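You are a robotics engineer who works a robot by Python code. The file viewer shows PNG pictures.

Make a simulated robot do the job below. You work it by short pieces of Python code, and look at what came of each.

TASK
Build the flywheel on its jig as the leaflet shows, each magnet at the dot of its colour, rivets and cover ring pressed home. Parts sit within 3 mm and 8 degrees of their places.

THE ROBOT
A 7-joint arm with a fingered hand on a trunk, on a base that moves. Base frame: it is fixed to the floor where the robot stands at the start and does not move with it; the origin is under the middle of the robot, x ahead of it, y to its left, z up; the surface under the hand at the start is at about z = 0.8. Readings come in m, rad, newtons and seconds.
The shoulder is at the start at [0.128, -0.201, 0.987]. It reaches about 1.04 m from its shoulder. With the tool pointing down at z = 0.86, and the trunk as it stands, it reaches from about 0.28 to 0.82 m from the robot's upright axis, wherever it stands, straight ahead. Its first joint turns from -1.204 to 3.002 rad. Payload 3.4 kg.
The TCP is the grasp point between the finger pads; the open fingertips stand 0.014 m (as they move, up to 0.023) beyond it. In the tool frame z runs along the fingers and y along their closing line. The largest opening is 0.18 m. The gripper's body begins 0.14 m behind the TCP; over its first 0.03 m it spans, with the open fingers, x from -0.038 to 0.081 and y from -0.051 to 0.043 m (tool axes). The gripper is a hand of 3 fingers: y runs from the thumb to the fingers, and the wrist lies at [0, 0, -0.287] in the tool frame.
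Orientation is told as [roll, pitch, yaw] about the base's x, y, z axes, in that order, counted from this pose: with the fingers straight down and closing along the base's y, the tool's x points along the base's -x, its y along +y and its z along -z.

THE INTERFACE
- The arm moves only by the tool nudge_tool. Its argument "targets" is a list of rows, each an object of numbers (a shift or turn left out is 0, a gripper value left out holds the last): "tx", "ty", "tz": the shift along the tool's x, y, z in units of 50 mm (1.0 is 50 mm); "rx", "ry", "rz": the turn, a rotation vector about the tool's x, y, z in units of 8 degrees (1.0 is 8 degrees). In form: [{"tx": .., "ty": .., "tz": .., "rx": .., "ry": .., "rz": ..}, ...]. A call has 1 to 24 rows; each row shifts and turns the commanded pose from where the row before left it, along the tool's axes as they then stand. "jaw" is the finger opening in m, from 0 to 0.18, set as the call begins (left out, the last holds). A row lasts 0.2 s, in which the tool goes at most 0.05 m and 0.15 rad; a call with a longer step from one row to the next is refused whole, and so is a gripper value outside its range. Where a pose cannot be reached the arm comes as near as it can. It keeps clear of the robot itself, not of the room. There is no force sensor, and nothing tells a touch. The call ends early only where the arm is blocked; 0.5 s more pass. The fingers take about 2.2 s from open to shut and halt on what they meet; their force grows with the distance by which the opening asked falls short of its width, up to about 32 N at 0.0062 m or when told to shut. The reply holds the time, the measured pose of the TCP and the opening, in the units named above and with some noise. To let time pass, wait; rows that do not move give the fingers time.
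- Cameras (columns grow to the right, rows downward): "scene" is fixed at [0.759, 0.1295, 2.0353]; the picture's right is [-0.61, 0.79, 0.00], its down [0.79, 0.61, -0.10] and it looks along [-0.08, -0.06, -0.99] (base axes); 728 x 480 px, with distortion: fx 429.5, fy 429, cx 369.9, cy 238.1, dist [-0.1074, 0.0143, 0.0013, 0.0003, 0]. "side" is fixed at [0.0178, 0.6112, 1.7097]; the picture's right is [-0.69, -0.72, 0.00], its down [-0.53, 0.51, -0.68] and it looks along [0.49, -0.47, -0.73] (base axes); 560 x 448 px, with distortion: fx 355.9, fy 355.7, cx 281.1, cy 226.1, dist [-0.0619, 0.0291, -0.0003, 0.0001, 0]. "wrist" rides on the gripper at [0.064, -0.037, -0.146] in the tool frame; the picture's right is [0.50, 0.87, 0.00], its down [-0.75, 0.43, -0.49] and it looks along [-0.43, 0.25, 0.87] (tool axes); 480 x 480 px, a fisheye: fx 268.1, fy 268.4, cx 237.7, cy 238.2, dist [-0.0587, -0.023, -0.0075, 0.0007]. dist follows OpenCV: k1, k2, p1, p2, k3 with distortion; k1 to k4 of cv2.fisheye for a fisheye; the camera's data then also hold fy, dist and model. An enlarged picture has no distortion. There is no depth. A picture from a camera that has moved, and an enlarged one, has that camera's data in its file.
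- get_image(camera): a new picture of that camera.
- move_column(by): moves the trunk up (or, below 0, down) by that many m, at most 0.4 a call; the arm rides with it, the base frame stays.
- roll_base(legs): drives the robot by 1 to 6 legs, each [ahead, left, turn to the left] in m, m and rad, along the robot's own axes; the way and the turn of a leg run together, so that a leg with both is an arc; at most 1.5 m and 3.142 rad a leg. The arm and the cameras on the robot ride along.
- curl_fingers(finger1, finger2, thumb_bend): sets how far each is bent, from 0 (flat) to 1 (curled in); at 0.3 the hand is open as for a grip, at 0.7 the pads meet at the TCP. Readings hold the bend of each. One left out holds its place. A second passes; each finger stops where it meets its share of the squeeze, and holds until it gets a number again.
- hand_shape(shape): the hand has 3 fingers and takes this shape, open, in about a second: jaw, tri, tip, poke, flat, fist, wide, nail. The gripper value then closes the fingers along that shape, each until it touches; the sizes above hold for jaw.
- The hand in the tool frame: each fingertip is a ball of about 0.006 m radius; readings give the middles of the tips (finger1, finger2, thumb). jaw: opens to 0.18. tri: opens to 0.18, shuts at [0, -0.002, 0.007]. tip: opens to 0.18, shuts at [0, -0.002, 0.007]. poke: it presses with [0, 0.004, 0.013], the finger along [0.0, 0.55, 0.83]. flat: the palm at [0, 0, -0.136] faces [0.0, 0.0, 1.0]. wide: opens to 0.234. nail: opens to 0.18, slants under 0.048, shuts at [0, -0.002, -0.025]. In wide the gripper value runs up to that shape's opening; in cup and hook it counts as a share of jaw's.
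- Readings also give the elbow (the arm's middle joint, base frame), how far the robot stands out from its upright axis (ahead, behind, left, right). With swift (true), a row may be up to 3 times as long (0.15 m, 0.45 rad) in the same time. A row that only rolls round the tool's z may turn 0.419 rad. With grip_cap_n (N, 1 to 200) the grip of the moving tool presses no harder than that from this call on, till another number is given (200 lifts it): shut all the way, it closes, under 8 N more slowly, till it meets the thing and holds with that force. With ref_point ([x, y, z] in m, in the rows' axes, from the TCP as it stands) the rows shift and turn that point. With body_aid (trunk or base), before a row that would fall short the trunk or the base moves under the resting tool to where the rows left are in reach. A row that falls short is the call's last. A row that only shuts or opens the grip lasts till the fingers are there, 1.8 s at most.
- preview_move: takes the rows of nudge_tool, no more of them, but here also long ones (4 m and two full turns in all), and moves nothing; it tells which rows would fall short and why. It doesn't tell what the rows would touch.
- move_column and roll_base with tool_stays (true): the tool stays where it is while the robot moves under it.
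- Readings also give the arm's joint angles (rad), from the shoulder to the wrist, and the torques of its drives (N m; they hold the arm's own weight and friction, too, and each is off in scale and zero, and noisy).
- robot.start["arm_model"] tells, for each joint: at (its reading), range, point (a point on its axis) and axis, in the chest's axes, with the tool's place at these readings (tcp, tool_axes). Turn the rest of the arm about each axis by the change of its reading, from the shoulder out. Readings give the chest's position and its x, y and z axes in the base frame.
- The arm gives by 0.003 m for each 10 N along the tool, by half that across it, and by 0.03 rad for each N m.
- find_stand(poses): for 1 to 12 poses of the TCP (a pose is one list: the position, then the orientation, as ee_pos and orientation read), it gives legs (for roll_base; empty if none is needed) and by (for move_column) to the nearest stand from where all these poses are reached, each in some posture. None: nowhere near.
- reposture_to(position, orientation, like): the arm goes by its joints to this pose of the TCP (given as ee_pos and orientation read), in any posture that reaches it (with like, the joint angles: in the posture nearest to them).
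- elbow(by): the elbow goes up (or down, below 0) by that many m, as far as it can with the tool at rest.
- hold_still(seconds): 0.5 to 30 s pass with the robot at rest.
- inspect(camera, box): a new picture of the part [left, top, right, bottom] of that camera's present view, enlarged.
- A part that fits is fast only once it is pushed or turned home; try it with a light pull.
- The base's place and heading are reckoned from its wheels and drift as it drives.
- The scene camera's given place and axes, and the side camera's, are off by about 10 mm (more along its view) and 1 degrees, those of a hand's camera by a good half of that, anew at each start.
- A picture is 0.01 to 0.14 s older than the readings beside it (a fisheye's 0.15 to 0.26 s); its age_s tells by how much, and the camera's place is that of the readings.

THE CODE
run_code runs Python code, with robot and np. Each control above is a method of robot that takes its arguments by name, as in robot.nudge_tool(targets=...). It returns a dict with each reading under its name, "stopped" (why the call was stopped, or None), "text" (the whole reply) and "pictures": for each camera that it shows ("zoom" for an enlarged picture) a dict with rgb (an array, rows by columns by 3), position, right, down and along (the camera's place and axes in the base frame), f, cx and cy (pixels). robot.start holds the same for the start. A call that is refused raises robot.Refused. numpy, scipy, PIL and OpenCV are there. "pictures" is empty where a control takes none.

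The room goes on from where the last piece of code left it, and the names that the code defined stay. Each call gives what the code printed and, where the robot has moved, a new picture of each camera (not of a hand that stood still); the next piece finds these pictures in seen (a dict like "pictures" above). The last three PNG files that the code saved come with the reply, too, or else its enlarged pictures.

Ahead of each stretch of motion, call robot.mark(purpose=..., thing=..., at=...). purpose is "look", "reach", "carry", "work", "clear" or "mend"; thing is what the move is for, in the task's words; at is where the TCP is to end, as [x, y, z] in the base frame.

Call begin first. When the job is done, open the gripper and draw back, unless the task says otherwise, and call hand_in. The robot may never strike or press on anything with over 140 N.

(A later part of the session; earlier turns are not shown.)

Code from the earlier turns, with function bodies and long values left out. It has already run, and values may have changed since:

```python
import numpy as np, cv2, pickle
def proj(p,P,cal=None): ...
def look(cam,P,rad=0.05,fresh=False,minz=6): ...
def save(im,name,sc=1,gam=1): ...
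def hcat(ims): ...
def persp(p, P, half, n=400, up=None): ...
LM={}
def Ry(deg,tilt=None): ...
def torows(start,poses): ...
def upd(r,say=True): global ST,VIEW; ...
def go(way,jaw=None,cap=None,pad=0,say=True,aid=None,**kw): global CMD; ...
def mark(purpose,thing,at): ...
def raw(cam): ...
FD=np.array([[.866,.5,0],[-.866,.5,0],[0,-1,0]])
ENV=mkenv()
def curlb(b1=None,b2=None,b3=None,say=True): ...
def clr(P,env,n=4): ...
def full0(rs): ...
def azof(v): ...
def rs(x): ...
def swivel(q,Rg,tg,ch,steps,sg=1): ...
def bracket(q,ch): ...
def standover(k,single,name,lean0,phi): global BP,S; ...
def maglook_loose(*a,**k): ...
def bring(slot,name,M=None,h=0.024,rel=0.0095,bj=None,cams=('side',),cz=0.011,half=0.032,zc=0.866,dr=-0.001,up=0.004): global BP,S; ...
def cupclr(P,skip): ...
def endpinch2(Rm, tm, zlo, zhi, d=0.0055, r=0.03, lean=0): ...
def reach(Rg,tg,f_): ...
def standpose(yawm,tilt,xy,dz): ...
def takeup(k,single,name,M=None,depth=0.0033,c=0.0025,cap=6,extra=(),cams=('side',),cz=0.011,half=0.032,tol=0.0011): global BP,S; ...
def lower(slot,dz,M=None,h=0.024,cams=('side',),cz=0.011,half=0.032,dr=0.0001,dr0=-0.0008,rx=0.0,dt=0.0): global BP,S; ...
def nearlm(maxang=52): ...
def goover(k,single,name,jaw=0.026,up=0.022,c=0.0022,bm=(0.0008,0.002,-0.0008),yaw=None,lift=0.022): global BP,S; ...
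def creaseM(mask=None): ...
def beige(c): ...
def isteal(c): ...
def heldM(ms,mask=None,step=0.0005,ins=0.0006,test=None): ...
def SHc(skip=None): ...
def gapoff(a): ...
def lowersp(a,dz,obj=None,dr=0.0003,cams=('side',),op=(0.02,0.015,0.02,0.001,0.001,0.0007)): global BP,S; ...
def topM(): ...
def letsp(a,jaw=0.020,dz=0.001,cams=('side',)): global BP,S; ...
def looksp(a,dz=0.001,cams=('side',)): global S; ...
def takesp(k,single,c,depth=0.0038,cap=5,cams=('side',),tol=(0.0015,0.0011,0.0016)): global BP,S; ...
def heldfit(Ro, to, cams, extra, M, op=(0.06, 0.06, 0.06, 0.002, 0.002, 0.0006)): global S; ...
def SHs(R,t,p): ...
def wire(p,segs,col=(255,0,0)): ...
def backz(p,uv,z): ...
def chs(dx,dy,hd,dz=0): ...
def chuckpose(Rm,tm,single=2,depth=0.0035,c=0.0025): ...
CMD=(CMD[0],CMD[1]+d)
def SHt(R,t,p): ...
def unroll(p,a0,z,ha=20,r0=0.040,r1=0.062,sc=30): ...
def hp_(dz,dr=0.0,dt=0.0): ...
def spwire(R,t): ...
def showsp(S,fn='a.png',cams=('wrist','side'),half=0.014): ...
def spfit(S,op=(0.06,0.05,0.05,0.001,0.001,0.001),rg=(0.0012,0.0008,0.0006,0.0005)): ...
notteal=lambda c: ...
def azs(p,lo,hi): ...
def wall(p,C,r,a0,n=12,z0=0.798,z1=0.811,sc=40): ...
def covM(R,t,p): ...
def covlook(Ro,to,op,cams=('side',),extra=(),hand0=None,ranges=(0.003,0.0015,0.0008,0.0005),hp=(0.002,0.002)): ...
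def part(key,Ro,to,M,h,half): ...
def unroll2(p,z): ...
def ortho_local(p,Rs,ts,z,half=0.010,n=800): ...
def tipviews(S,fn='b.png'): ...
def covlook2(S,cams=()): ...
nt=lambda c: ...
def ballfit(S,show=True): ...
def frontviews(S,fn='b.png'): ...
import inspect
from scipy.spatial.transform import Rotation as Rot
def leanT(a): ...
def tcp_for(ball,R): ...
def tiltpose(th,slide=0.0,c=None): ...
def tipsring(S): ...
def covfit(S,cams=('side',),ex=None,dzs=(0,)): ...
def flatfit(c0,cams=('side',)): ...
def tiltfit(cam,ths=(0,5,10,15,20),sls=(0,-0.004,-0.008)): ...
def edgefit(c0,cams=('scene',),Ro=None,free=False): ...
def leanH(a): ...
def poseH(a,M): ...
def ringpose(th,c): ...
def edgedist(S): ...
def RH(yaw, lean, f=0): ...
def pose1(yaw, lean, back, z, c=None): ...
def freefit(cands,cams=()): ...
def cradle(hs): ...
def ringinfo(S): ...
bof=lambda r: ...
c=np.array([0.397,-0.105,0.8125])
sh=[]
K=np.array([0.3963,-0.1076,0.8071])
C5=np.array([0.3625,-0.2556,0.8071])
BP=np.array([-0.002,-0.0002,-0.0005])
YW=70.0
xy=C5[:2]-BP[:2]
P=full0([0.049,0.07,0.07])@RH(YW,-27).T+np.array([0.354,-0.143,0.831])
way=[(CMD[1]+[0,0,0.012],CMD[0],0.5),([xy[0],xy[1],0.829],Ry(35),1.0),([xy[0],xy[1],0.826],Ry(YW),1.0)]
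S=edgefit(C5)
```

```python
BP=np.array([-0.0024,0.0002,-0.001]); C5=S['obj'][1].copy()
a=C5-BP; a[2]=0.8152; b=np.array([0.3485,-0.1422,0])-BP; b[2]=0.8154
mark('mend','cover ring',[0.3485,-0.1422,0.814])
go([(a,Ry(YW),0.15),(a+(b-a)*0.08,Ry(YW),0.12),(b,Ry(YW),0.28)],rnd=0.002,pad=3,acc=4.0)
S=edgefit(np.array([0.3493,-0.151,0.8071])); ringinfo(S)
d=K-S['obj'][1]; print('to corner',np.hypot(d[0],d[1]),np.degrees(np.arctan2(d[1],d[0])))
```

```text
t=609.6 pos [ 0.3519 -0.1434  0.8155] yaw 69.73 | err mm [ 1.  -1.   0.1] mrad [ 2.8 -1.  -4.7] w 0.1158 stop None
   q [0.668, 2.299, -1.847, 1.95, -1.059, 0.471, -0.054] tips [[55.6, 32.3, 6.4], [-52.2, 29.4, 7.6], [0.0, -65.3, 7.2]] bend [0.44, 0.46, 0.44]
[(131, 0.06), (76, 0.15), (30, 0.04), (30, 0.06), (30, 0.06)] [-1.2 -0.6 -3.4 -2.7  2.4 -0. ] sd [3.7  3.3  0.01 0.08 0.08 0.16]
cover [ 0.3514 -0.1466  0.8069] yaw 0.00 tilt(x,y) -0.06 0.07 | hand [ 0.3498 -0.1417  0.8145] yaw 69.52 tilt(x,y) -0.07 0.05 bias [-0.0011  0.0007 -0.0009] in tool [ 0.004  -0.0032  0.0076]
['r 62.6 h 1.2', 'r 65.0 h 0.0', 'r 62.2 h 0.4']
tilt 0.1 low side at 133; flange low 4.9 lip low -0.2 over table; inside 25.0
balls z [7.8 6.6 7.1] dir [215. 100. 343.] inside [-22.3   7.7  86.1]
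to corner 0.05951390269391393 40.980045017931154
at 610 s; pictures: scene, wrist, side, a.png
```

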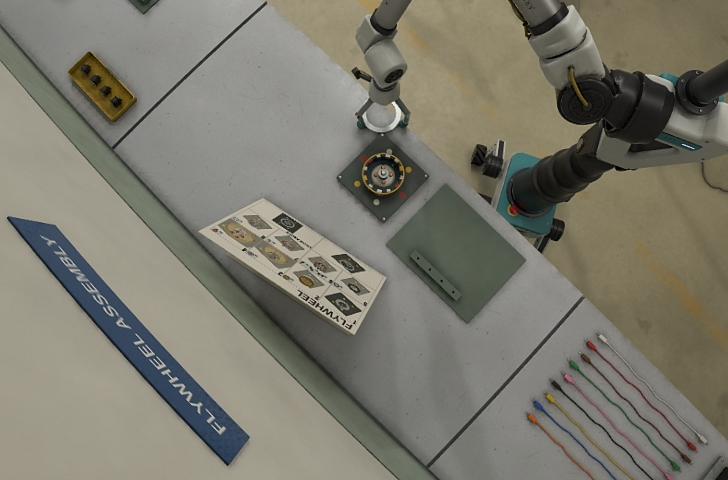

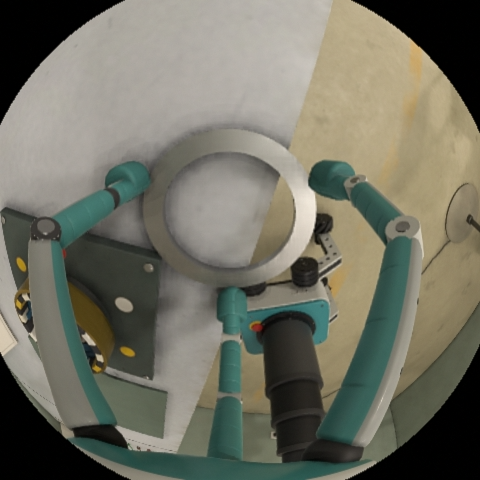

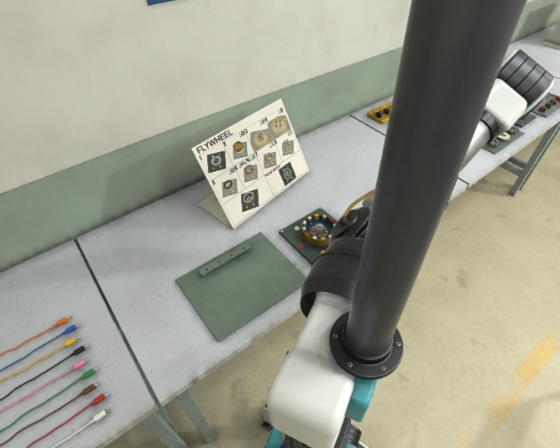

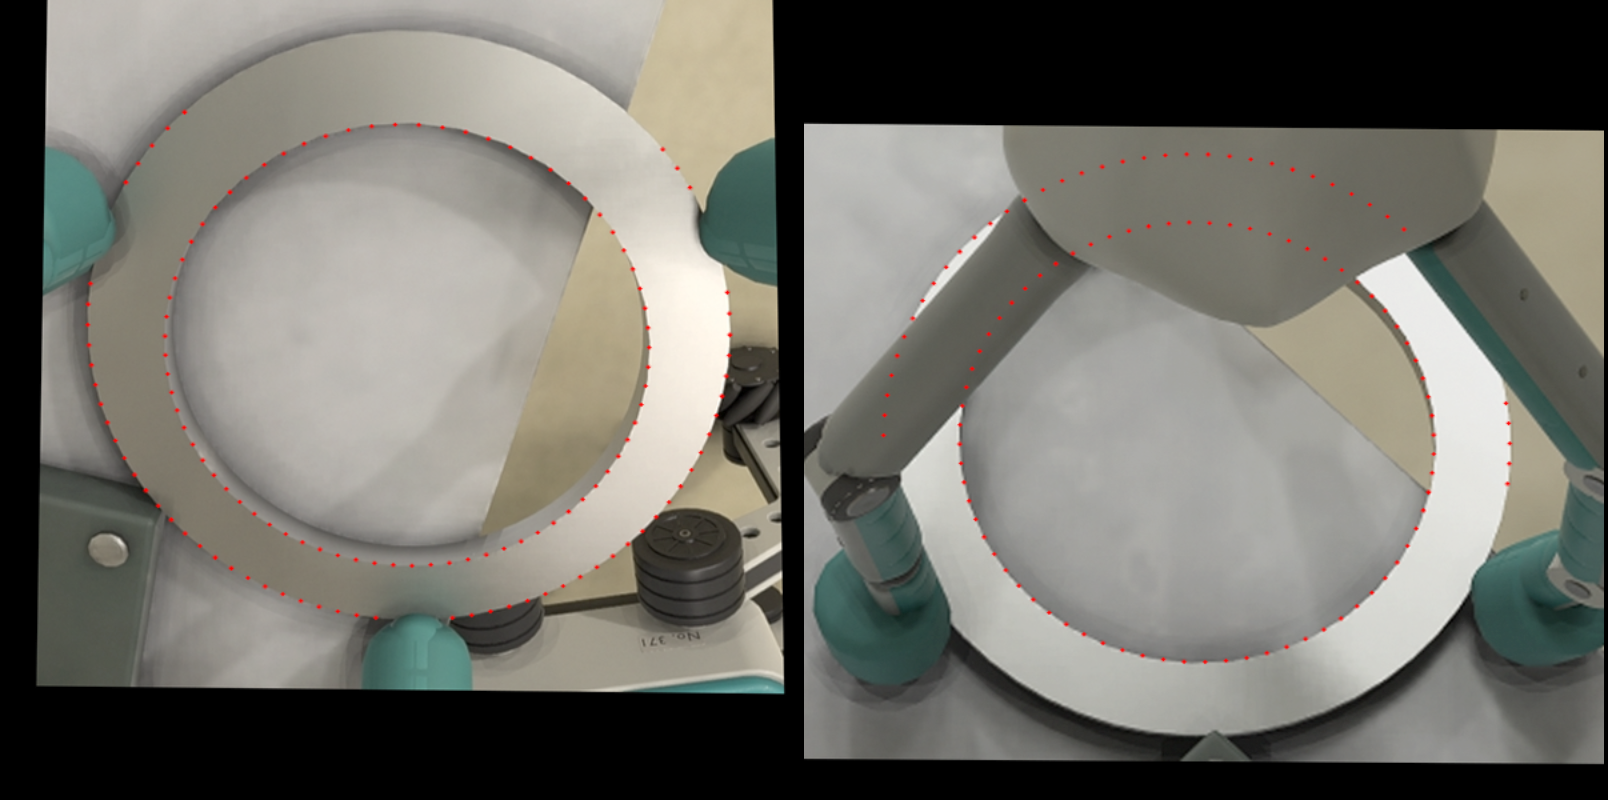

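```python
C6=S['obj'][1].copy(); C6[2]=0.8071; BP=np.array([-0.0015,0.0005,-0.0009])
curlb(bof(70),bof(70),bof(70))
ua=41.0; u=np.array([np.cos(np.radians(ua)),np.sin(np.radians(ua)),0]); YW=71.4
Mc=np.append(-FD[0][:2]*0.035,0.007)     # middle between finger2 and thumb, open at r=70
def pose2(lean,uM,z):
    # uM: place of that middle along u from the corner; z: its commanded height
    R=RH(YW,lean); M=K+u*uM-BP; M[2]=z; return M-R@Mc,R
way=[(*pose2(7,-0.0595+0.029,0.809),0.2)]
mark('mend','cover ring',list(np.round(way[-1][0]+BP,4)))
go(way,pad=2)
S=edgefit(C6); ringinfo(S)
```

```text
t=610.5 pos [ 0.352  -0.1433  0.8152] yaw 69.84 | err mm [ 1.1 -0.9 -0.2] mrad [ 2.8 -1.  -2.7] w 0.11 stop None
   q [0.668, 2.297, -1.848, 1.948, -1.059, 0.473, -0.056] tips [[61.5, 36.4, 7.9], [-61.4, 36.6, 6.9], [-0.7, -72.2, 7.6]] bend [0.41, 0.41, 0.41]
t=612.0 pos [ 0.3481 -0.1541  0.8124] yaw 71.16 | err mm [ 0.  -2.5  0.7] mrad [-0.9  2.7 -4.2] w 0.1099 stop None
   q [0.906, 2.358, -2.002, 1.887, -0.963, 0.531, -0.305] tips [[61.5, 36.4, 7.9], [-61.4, 36.6, 6.9], [-0.7, -72.2, 7.6]] bend [0.41, 0.41, 0.41]
[(135, 0.07), (118, 0.16), (17, 0.02), (30, 0.06), (30, 0.05)] [-5.1  3.9 -4.1 -0.8  3.4 -1.2] sd [3.   3.06 0.01 0.09 0.08 0.14]
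cover [ 0.3513 -0.1466  0.8069] yaw 0.00 tilt(x,y) -0.12 0.06 | hand [ 0.3474 -0.1509  0.8101] yaw 70.91 tilt(x,y) -4.92 -4.15 bias [-0.0007  0.0008 -0.0016] in tool [-0.0049 -0.0021  0.0038]
['r 75.9 h -12.6', 'r 68.5 h 0.3', 'r 70.3 h -0.3']
tilt 0.1 low side at 154; flange low 4.8 lip low -0.3 over table; inside 25.0
balls z [-6.1  6.8  6.5] dir [221. 105. 338.] inside [-27.1   0.3  92.4]
at 612 s; pictures: scene, wrist, side, a.png
```

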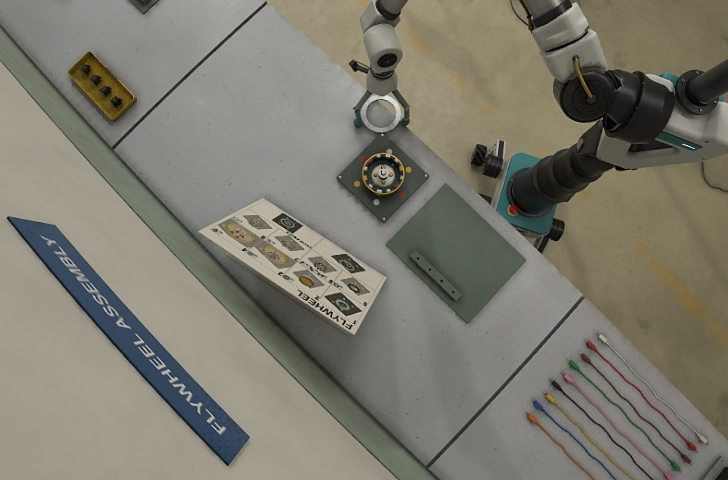

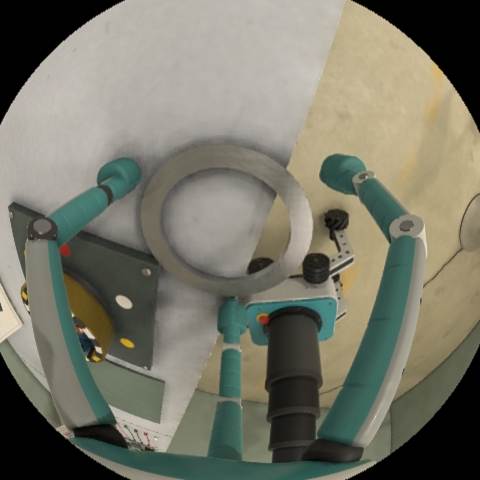

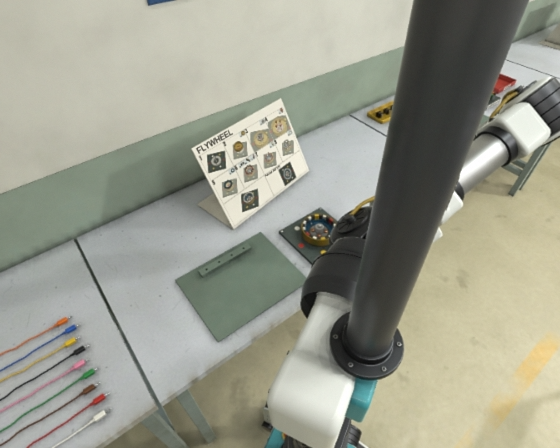

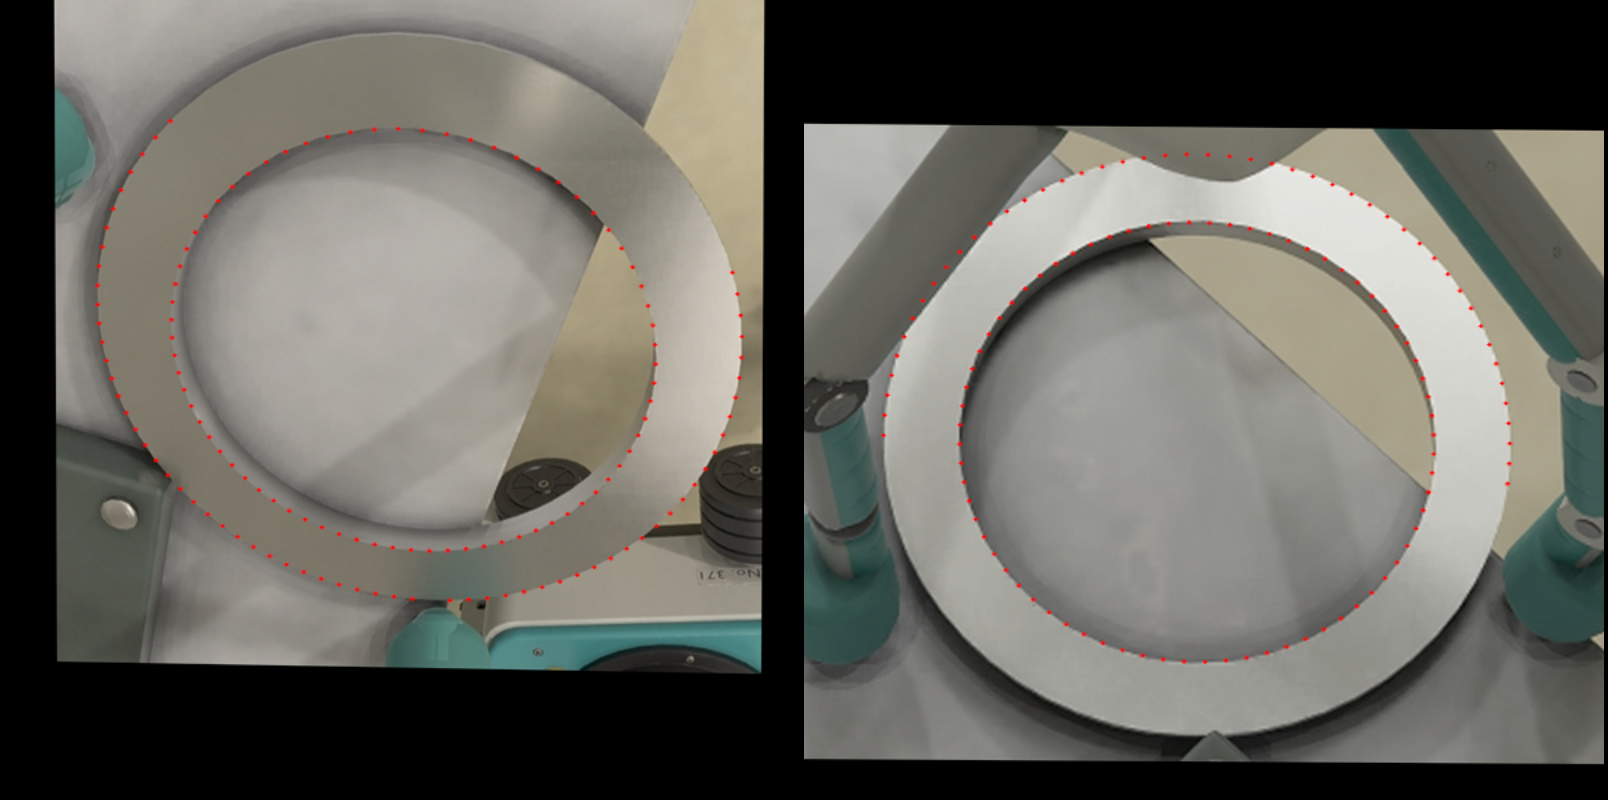

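```python
curlb(bof(49.3),None,None)
upd(robot.hold_still(seconds=0.5))
def cornerpose(th,dist=0.0585,roll=0):
    L=Rot.from_rotvec(np.cross([0,0,1.],u)*np.radians(th)).as_matrix(); L=Rot.from_rotvec(L@u*np.radians(roll)).as_matrix()@L
    t_=np.radians(th); zc=max(0.0068*np.cos(t_)-0.0122*np.sin(t_),0.0015)
    return L,np.array([K[0],K[1],0.8003+zc])-L@u*dist
S=freefit([cornerpose(t_) for t_ in (3,0,6,10)],cams=('scene',)); ringinfo(S)
d=K-S['obj'][1]; print('to corner',np.hypot(d[0],d[1]),np.degrees(np.arctan2(d[1],d[0])))
tipviews(S,'b.png')
```

```text
t=613.5 pos [ 0.3477 -0.1543  0.8119] yaw 71.16 | err mm [-0.4 -2.7  0.2] mrad [-0.9  2.7 -4.2] w 0.0918 stop None
   q [0.906, 2.358, -2.004, 1.887, -0.963, 0.531, -0.307] tips [[44.4, 25.2, 7.0], [-61.4, 36.6, 6.9], [-0.7, -72.2, 7.6]] bend [0.5, 0.41, 0.41]
t=614.0 pos [ 0.3479 -0.1543  0.812 ] yaw 71.16 | err mm [-0.2 -2.7  0.3] mrad [-0.9  2.7 -4.2] w 0.0927 stop None
   q [0.906, 2.358, -2.002, 1.887, -0.963, 0.531, -0.307] tips [[44.6, 26.6, 8.5], [-61.4, 36.6, 6.9], [-0.7, -72.2, 7.6]] bend [0.5, 0.41, 0.41]
[(133, 0.06), (119, 0.14), (16, 0.02), (30, 0.06), (30, 0.04)] [-0.3  0.5 -4.4 -1.4  3.3 -1.3] sd [3.15 3.11 2.   0.09 0.08 0.14]
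cover [ 0.3517 -0.1464  0.8076] yaw -0.01 tilt(x,y) 0.36 0.87 | hand [ 0.3466 -0.1511  0.8096] yaw 70.90 tilt(x,y) -5.13 -4.43 bias [-0.0015  0.0005 -0.0021] in tool [-0.0059 -0.0032  0.0028]
['r 57.3 h -13.5', 'r 68.4 h 0.1', 'r 69.4 h -1.2']
tilt 0.9 low side at 68; flange low 4.8 lip low -0.2 over table; inside 25.3
balls z [-5.3  6.6  6.1] dir [220. 106. 337.] inside [-14.4  -0.5  91.6]
to corner 0.05911118698948458 41.01381369553219
at 614 s; pictures: scene, wrist, side, a.png, b.png
```

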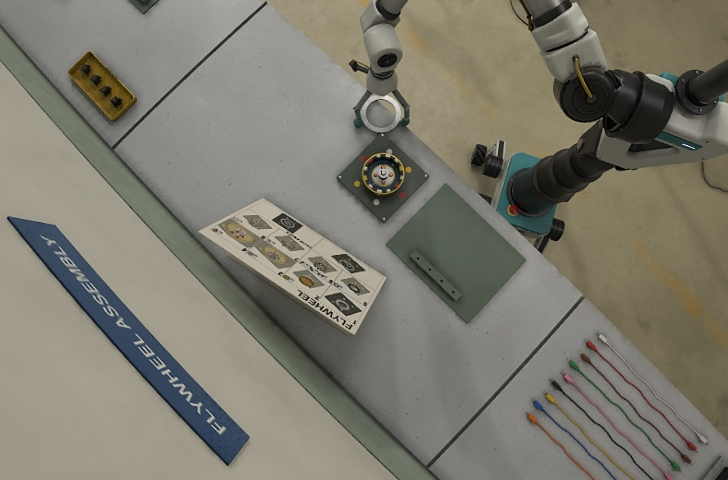

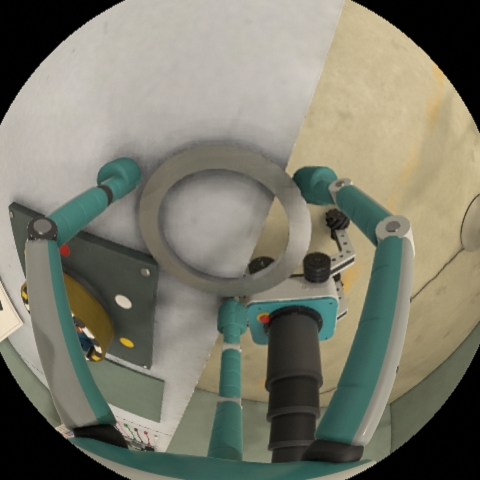

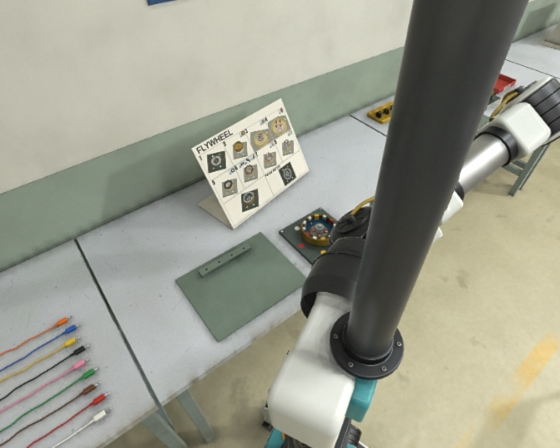

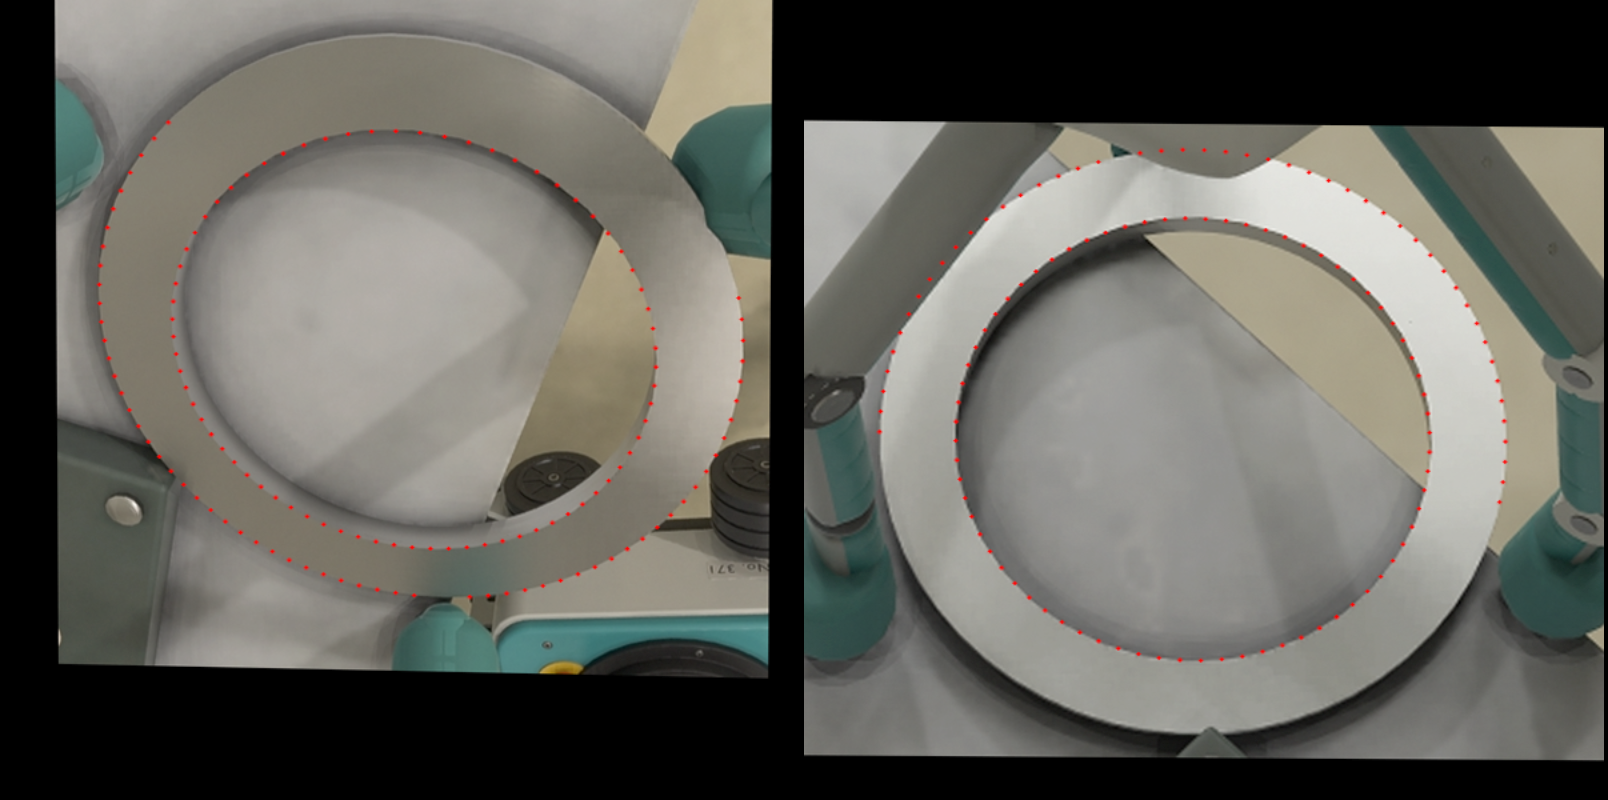

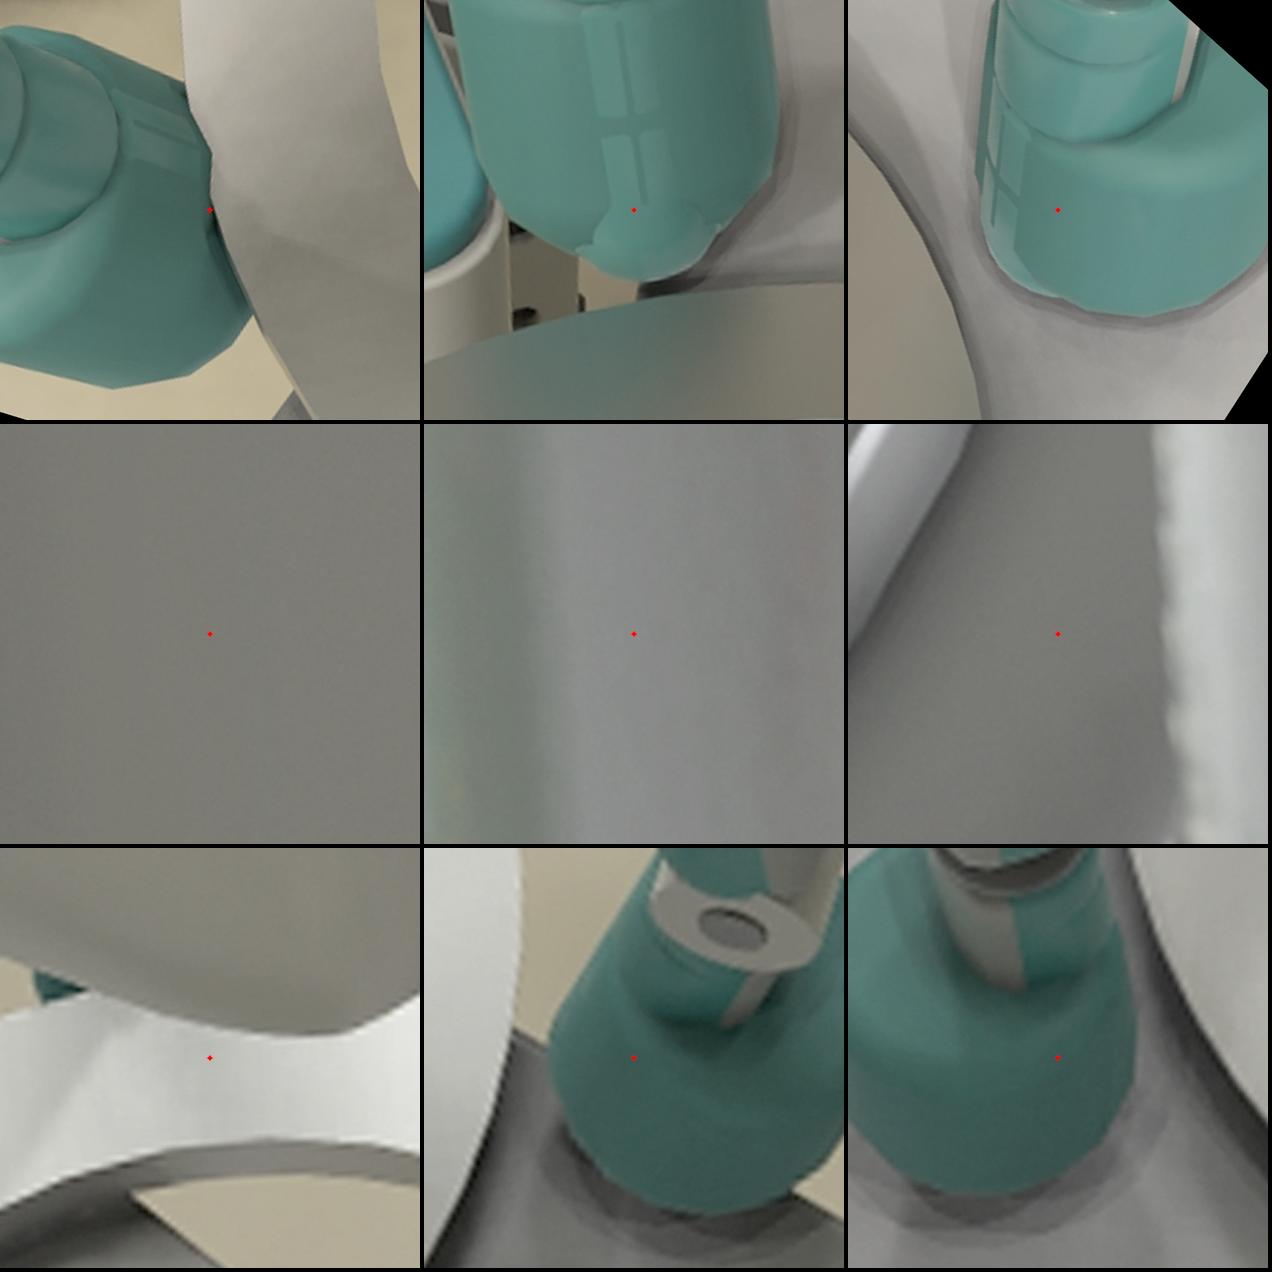

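```python
way=[(*pose2(7-31.5*f,-0.0305+0.0015*min(1,2*f),0.809+0.0005*f),0.33) for f in (0.2,0.4,0.6,0.8,1.0)]
mark('mend','cover ring',list(np.round(way[-1][0]+BP,4)))
go(way,rnd=0.001,pad=3)
S=freefit([cornerpose(t_,roll=r_) for t_,r_ in ((29,0),(25,0),(33,0),(29,4),(29,-4),(21,0),(0,0))]); ringinfo(S)
d=K-S['obj'][1]; print('to corner',np.hypot(d[0],d[1]),np.degrees(np.arctan2(d[1],d[0])))
tipviews(S,'b.png')
```

```text
t=617.9 pos [ 0.3559 -0.1467  0.8286] yaw 71.46 | err mm [ 1.7 -0.4 -1.8] mrad [1.5 0.5 0.7] w 0.0903 stop None
   q [0.091, 2.183, -1.258, 1.965, -1.407, 0.733, 0.597] tips [[45.6, 23.3, 7.7], [-61.4, 36.6, 6.9], [-0.7, -72.2, 7.6]] bend [0.5, 0.41, 0.41]
[(124, 0.05), (30, 0.08), (30, 0.04)] [-2.2  0.1 -3.  -2.2  0.8 -0.7] sd [4.32 4.39 2.   0.15 0.25 0.53]
cover [ 0.3577 -0.1427  0.8295] yaw 0.14 tilt(x,y) 20.99 17.61 | hand [ 0.3536 -0.1469  0.8282] yaw 71.23 tilt(x,y) 17.88 15.69 bias [-0.0006 -0.0006 -0.0022] in tool [-0.0043 -0.002  -0.0036]
['r 55.0 h -15.2', 'r 69.2 h -9.0', 'r 70.7 h -8.3']
tilt 28.6 low side at 40; flange low -0.2 lip low 1.1 over table; inside 30.9
balls z [42.1  7.1  5.7] dir [224. 111. 333.] inside [-4.6  1.2 93.4]
to corner 0.05220088743716465 42.31775690179442
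at 618 s; pictures: scene, wrist, side, a.png, b.png
```

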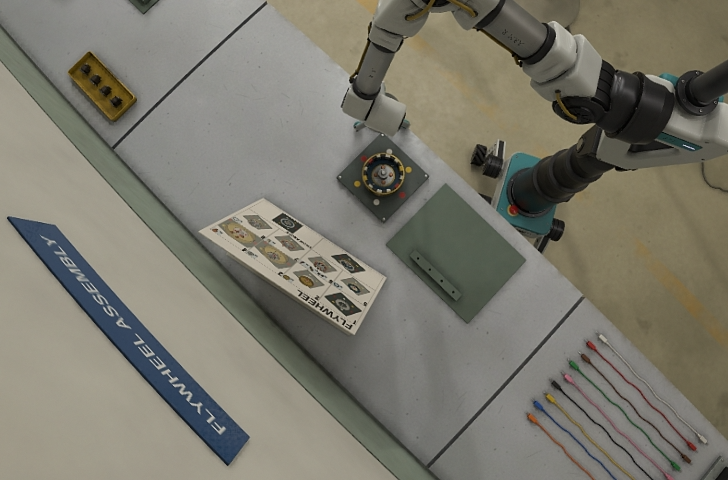

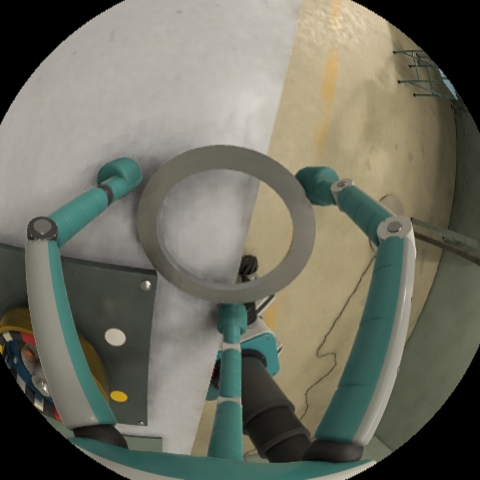

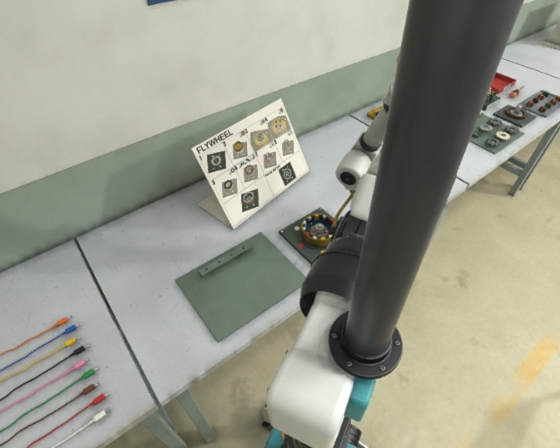

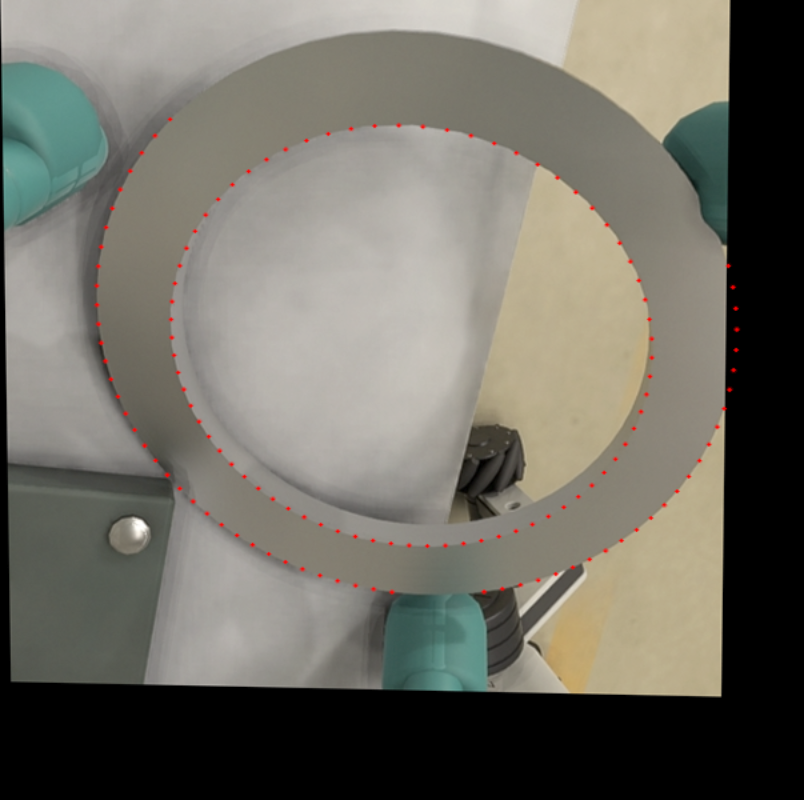

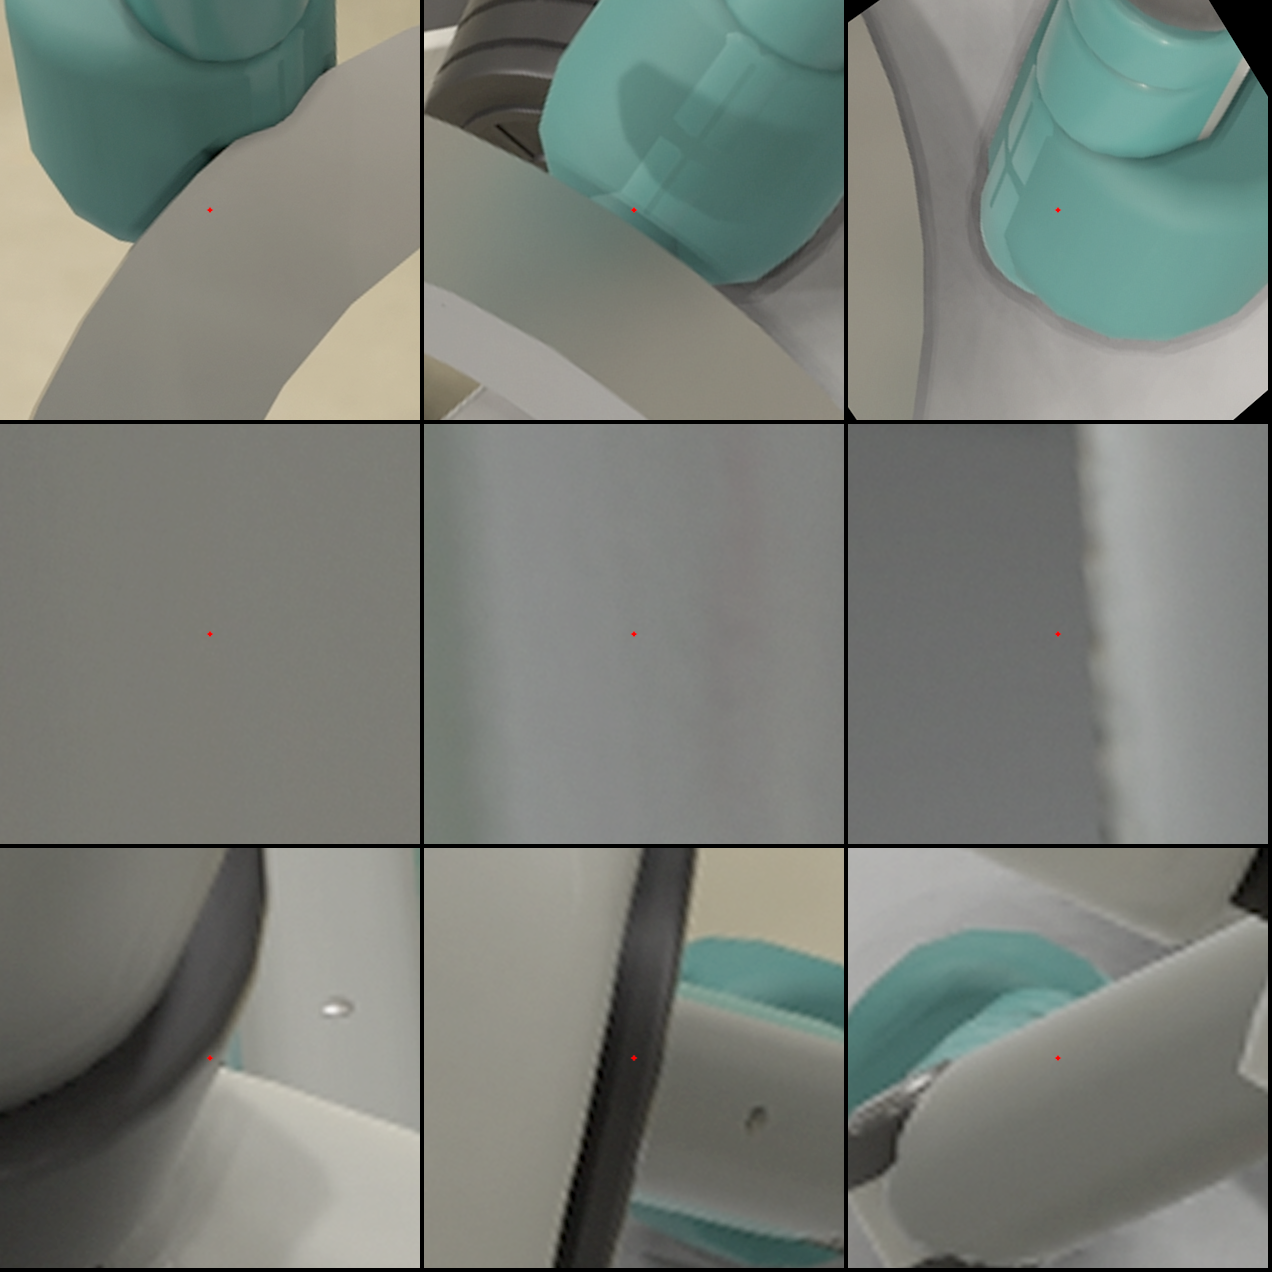

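```python
go([(CMD[1]+[0,0,0.002],CMD[0],0.1)],pad=0)
curlb(None,bof(60.5),bof(60.0))
upd(robot.hold_still(seconds=0.5))
Ro,to=S['obj']
S=freefit([(Ro,to+[0,0,dz]) for dz in (0.001,0.004,0.008)]+[cornerpose(t_,roll=r_) for t_,r_ in ((29,4),(29,-4),(0,0))]); ringinfo(S)
tipviews(S,'b.png')
```

```text
t=620.1 pos [ 0.3548 -0.1465  0.831 ] yaw 71.34 | err mm [ 0.6 -0.2 -1.4] mrad [ 1.5  0.5 -1.3] w 0.0919 stop None
   q [0.093, 2.189, -1.262, 1.972, -1.407, 0.73, 0.597] tips [[44.5, 26.2, 6.8], [-61.4, 36.6, 6.9], [-0.7, -72.2, 7.6]] bend [0.5, 0.41, 0.41]
t=621.4 pos [ 0.3549 -0.1464  0.8308] yaw 71.46 | err mm [ 0.7 -0.1 -1.6] mrad [1.5 0.5 0.7] w 0.0857 stop None
   q [0.091, 2.189, -1.262, 1.972, -1.407, 0.731, 0.599] tips [[44.4, 30.6, 6.1], [-54.7, 30.1, 6.7], [-0.4, -60.3, 7.2]] bend [0.49, 0.45, 0.46]
t=621.9 pos [ 0.3549 -0.1464  0.8308] yaw 71.46 | err mm [ 0.7 -0.1 -1.6] mrad [1.5 0.5 0.7] w 0.0856 stop None
   q [0.091, 2.189, -1.262, 1.972, -1.407, 0.731, 0.599] tips [[45.8, 24.6, 7.7], [-55.4, 33.1, 7.7], [-0.6, -65.5, 7.3]] bend [0.5, 0.45, 0.44]
[(120, 0.05), (30, 0.08), (30, 0.04)] [-1.9 -0.  -3.8 -2.4  0.7 -0.8] sd [4.87 4.35 2.   0.16 0.24 0.53]
cover [ 0.3541 -0.1403  0.8343] yaw 1.60 tilt(x,y) 24.27 13.67 | hand [ 0.3522 -0.146   0.8299] yaw 71.18 tilt(x,y) 17.94 15.69 bias [-0.002   0.0002 -0.0025] in tool [-0.0041  0.0012 -0.0062]
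['r 54.1 h -17.1', 'r 59.6 h -17.1', 'r 68.0 h -5.4']
tilt 29.1 low side at 29; flange low 4.1 lip low 5.5 over table; inside 27.1
balls z [44.2  9.5  9.1] dir [226. 110. 331.] inside [-7.4  1.8 85.6]
at 622 s; pictures: scene, wrist, side, a.png, b.png
```

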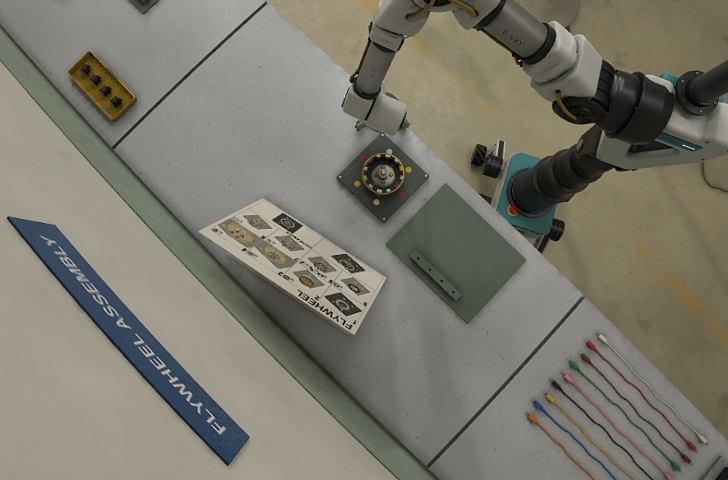

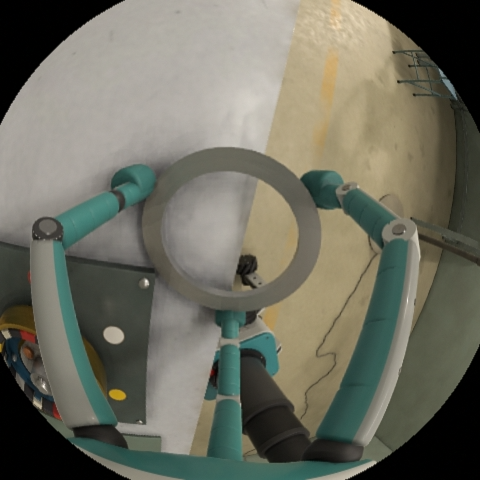

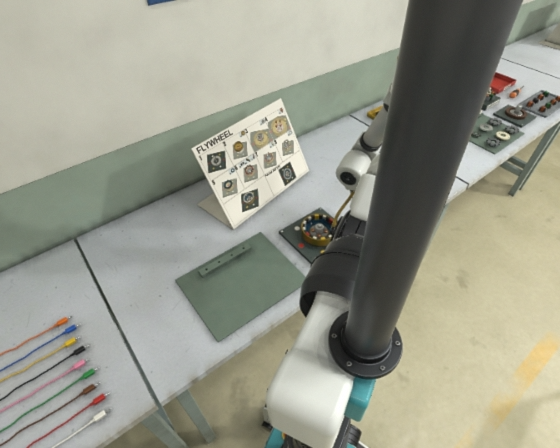

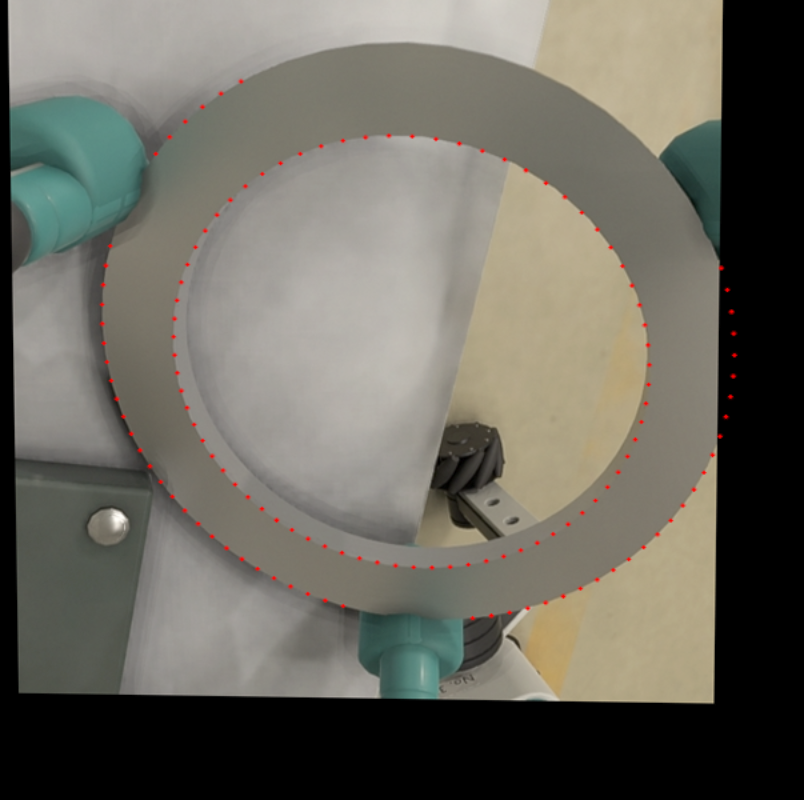

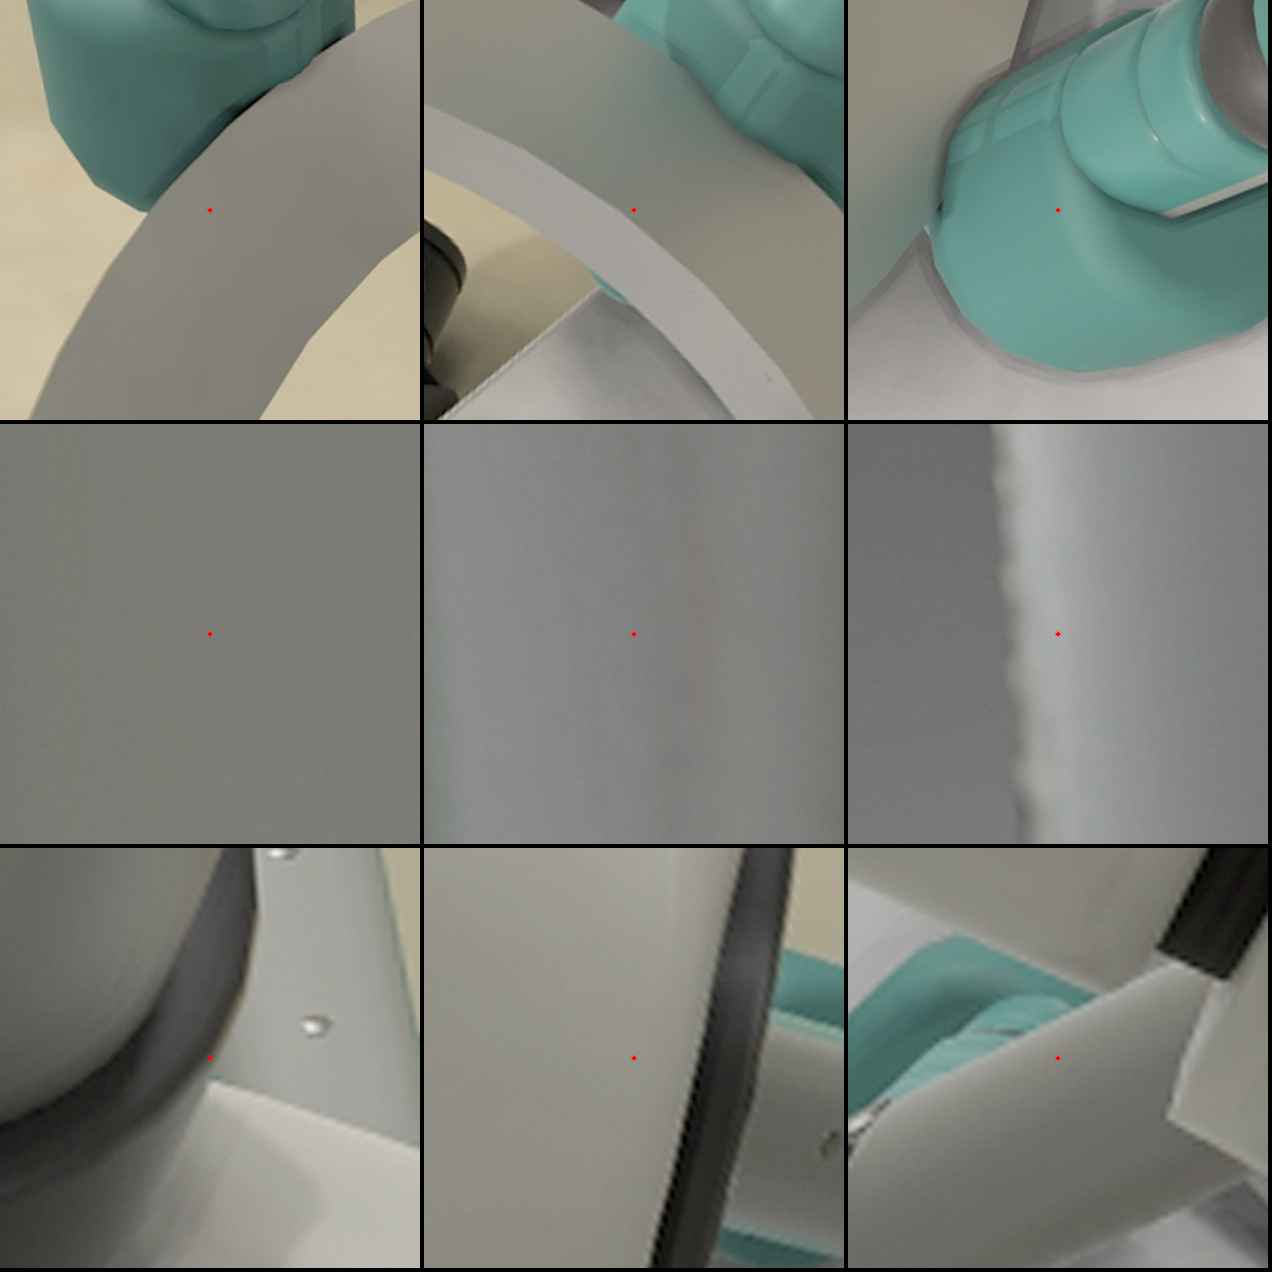

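```python
curlb(bof(51.5),bof(69),bof(69))
upd(robot.hold_still(seconds=0.5))
S=freefit([cornerpose(t_,roll=r_) for t_,r_ in ((29,0),(26,0),(32,0),(29,4),(29,-4),(22,0),(0,0))]); ringinfo(S)
d=K-S['obj'][1]; print('to corner',np.hypot(d[0],d[1]),np.degrees(np.arctan2(d[1],d[0])))
tipviews(S,'b.png')
pp=pose2(-34,-0.029,0.8105)
print(robot.preview_move(targets=torows(CMD,[(pp[1],pp[0])]))['text'])
P=full0([0.051,0.069,0.069])@pp[1].T+pp[0]+BP; print(clr(P,{k:v for k,v in ENV.items() if k!='table'},5))
```

```text
t=623.4 pos [ 0.3544 -0.1469  0.8311] yaw 71.34 | err mm [ 0.2 -0.6 -1.3] mrad [ 1.5  0.5 -1.3] w 0.0945 stop None
   q [0.093, 2.19, -1.264, 1.972, -1.407, 0.731, 0.597] tips [[46.5, 28.0, 7.5], [-62.4, 35.5, 6.9], [-0.3, -71.8, 6.5]] bend [0.49, 0.41, 0.41]
t=624.0 pos [ 0.3547 -0.1466  0.8311] yaw 71.46 | err mm [ 0.5 -0.3 -1.3] mrad [1.5 0.5 0.7] w 0.0928 stop None
   q [0.093, 2.189, -1.262, 1.972, -1.407, 0.73, 0.597] tips [[48.1, 25.5, 7.0], [-62.4, 35.5, 6.9], [-0.3, -71.8, 6.5]] bend [0.49, 0.41, 0.41]
[(123, 0.06), (30, 0.06), (30, 0.04)] [-1.7  0.1 -3.9 -2.4  0.8 -0.7] sd [4.44 4.48 2.   0.15 0.25 0.53]
cover [ 0.3552 -0.1417  0.8276] yaw 2.04 tilt(x,y) 19.00 16.76 | hand [ 0.352  -0.1462  0.8302] yaw 71.17 tilt(x,y) 17.93 15.67 bias [-0.0022  0.0001 -0.0021] in tool [-0.0058 -0.0019  0.0002]
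['r 60.2 h -8.6', 'r 67.9 h -5.7', 'r 70.2 h -5.6']
tilt 26.2 low side at 41; flange low -0.0 lip low 0.7 over table; inside 28.3
balls z [46.2  8.6  9. ] dir [224. 109. 333.] inside [-8.6  0.8 91.6]
to corner 0.053427263309164356 39.67762984220824
every row is in reach
fingertips at the last pose, as now bent (base frame): [[0.322, -0.18, 0.859], [0.335, -0.082, 0.81], [0.418, -0.174, 0.81]]
[(46.3, 'plate'), (58.2, 'cup'), (61.8, 'wall'), (73.7, 'floor'), (89.5, 'pin1')]
at 624 s; pictures: scene, wrist, side, a.png, b.png
```

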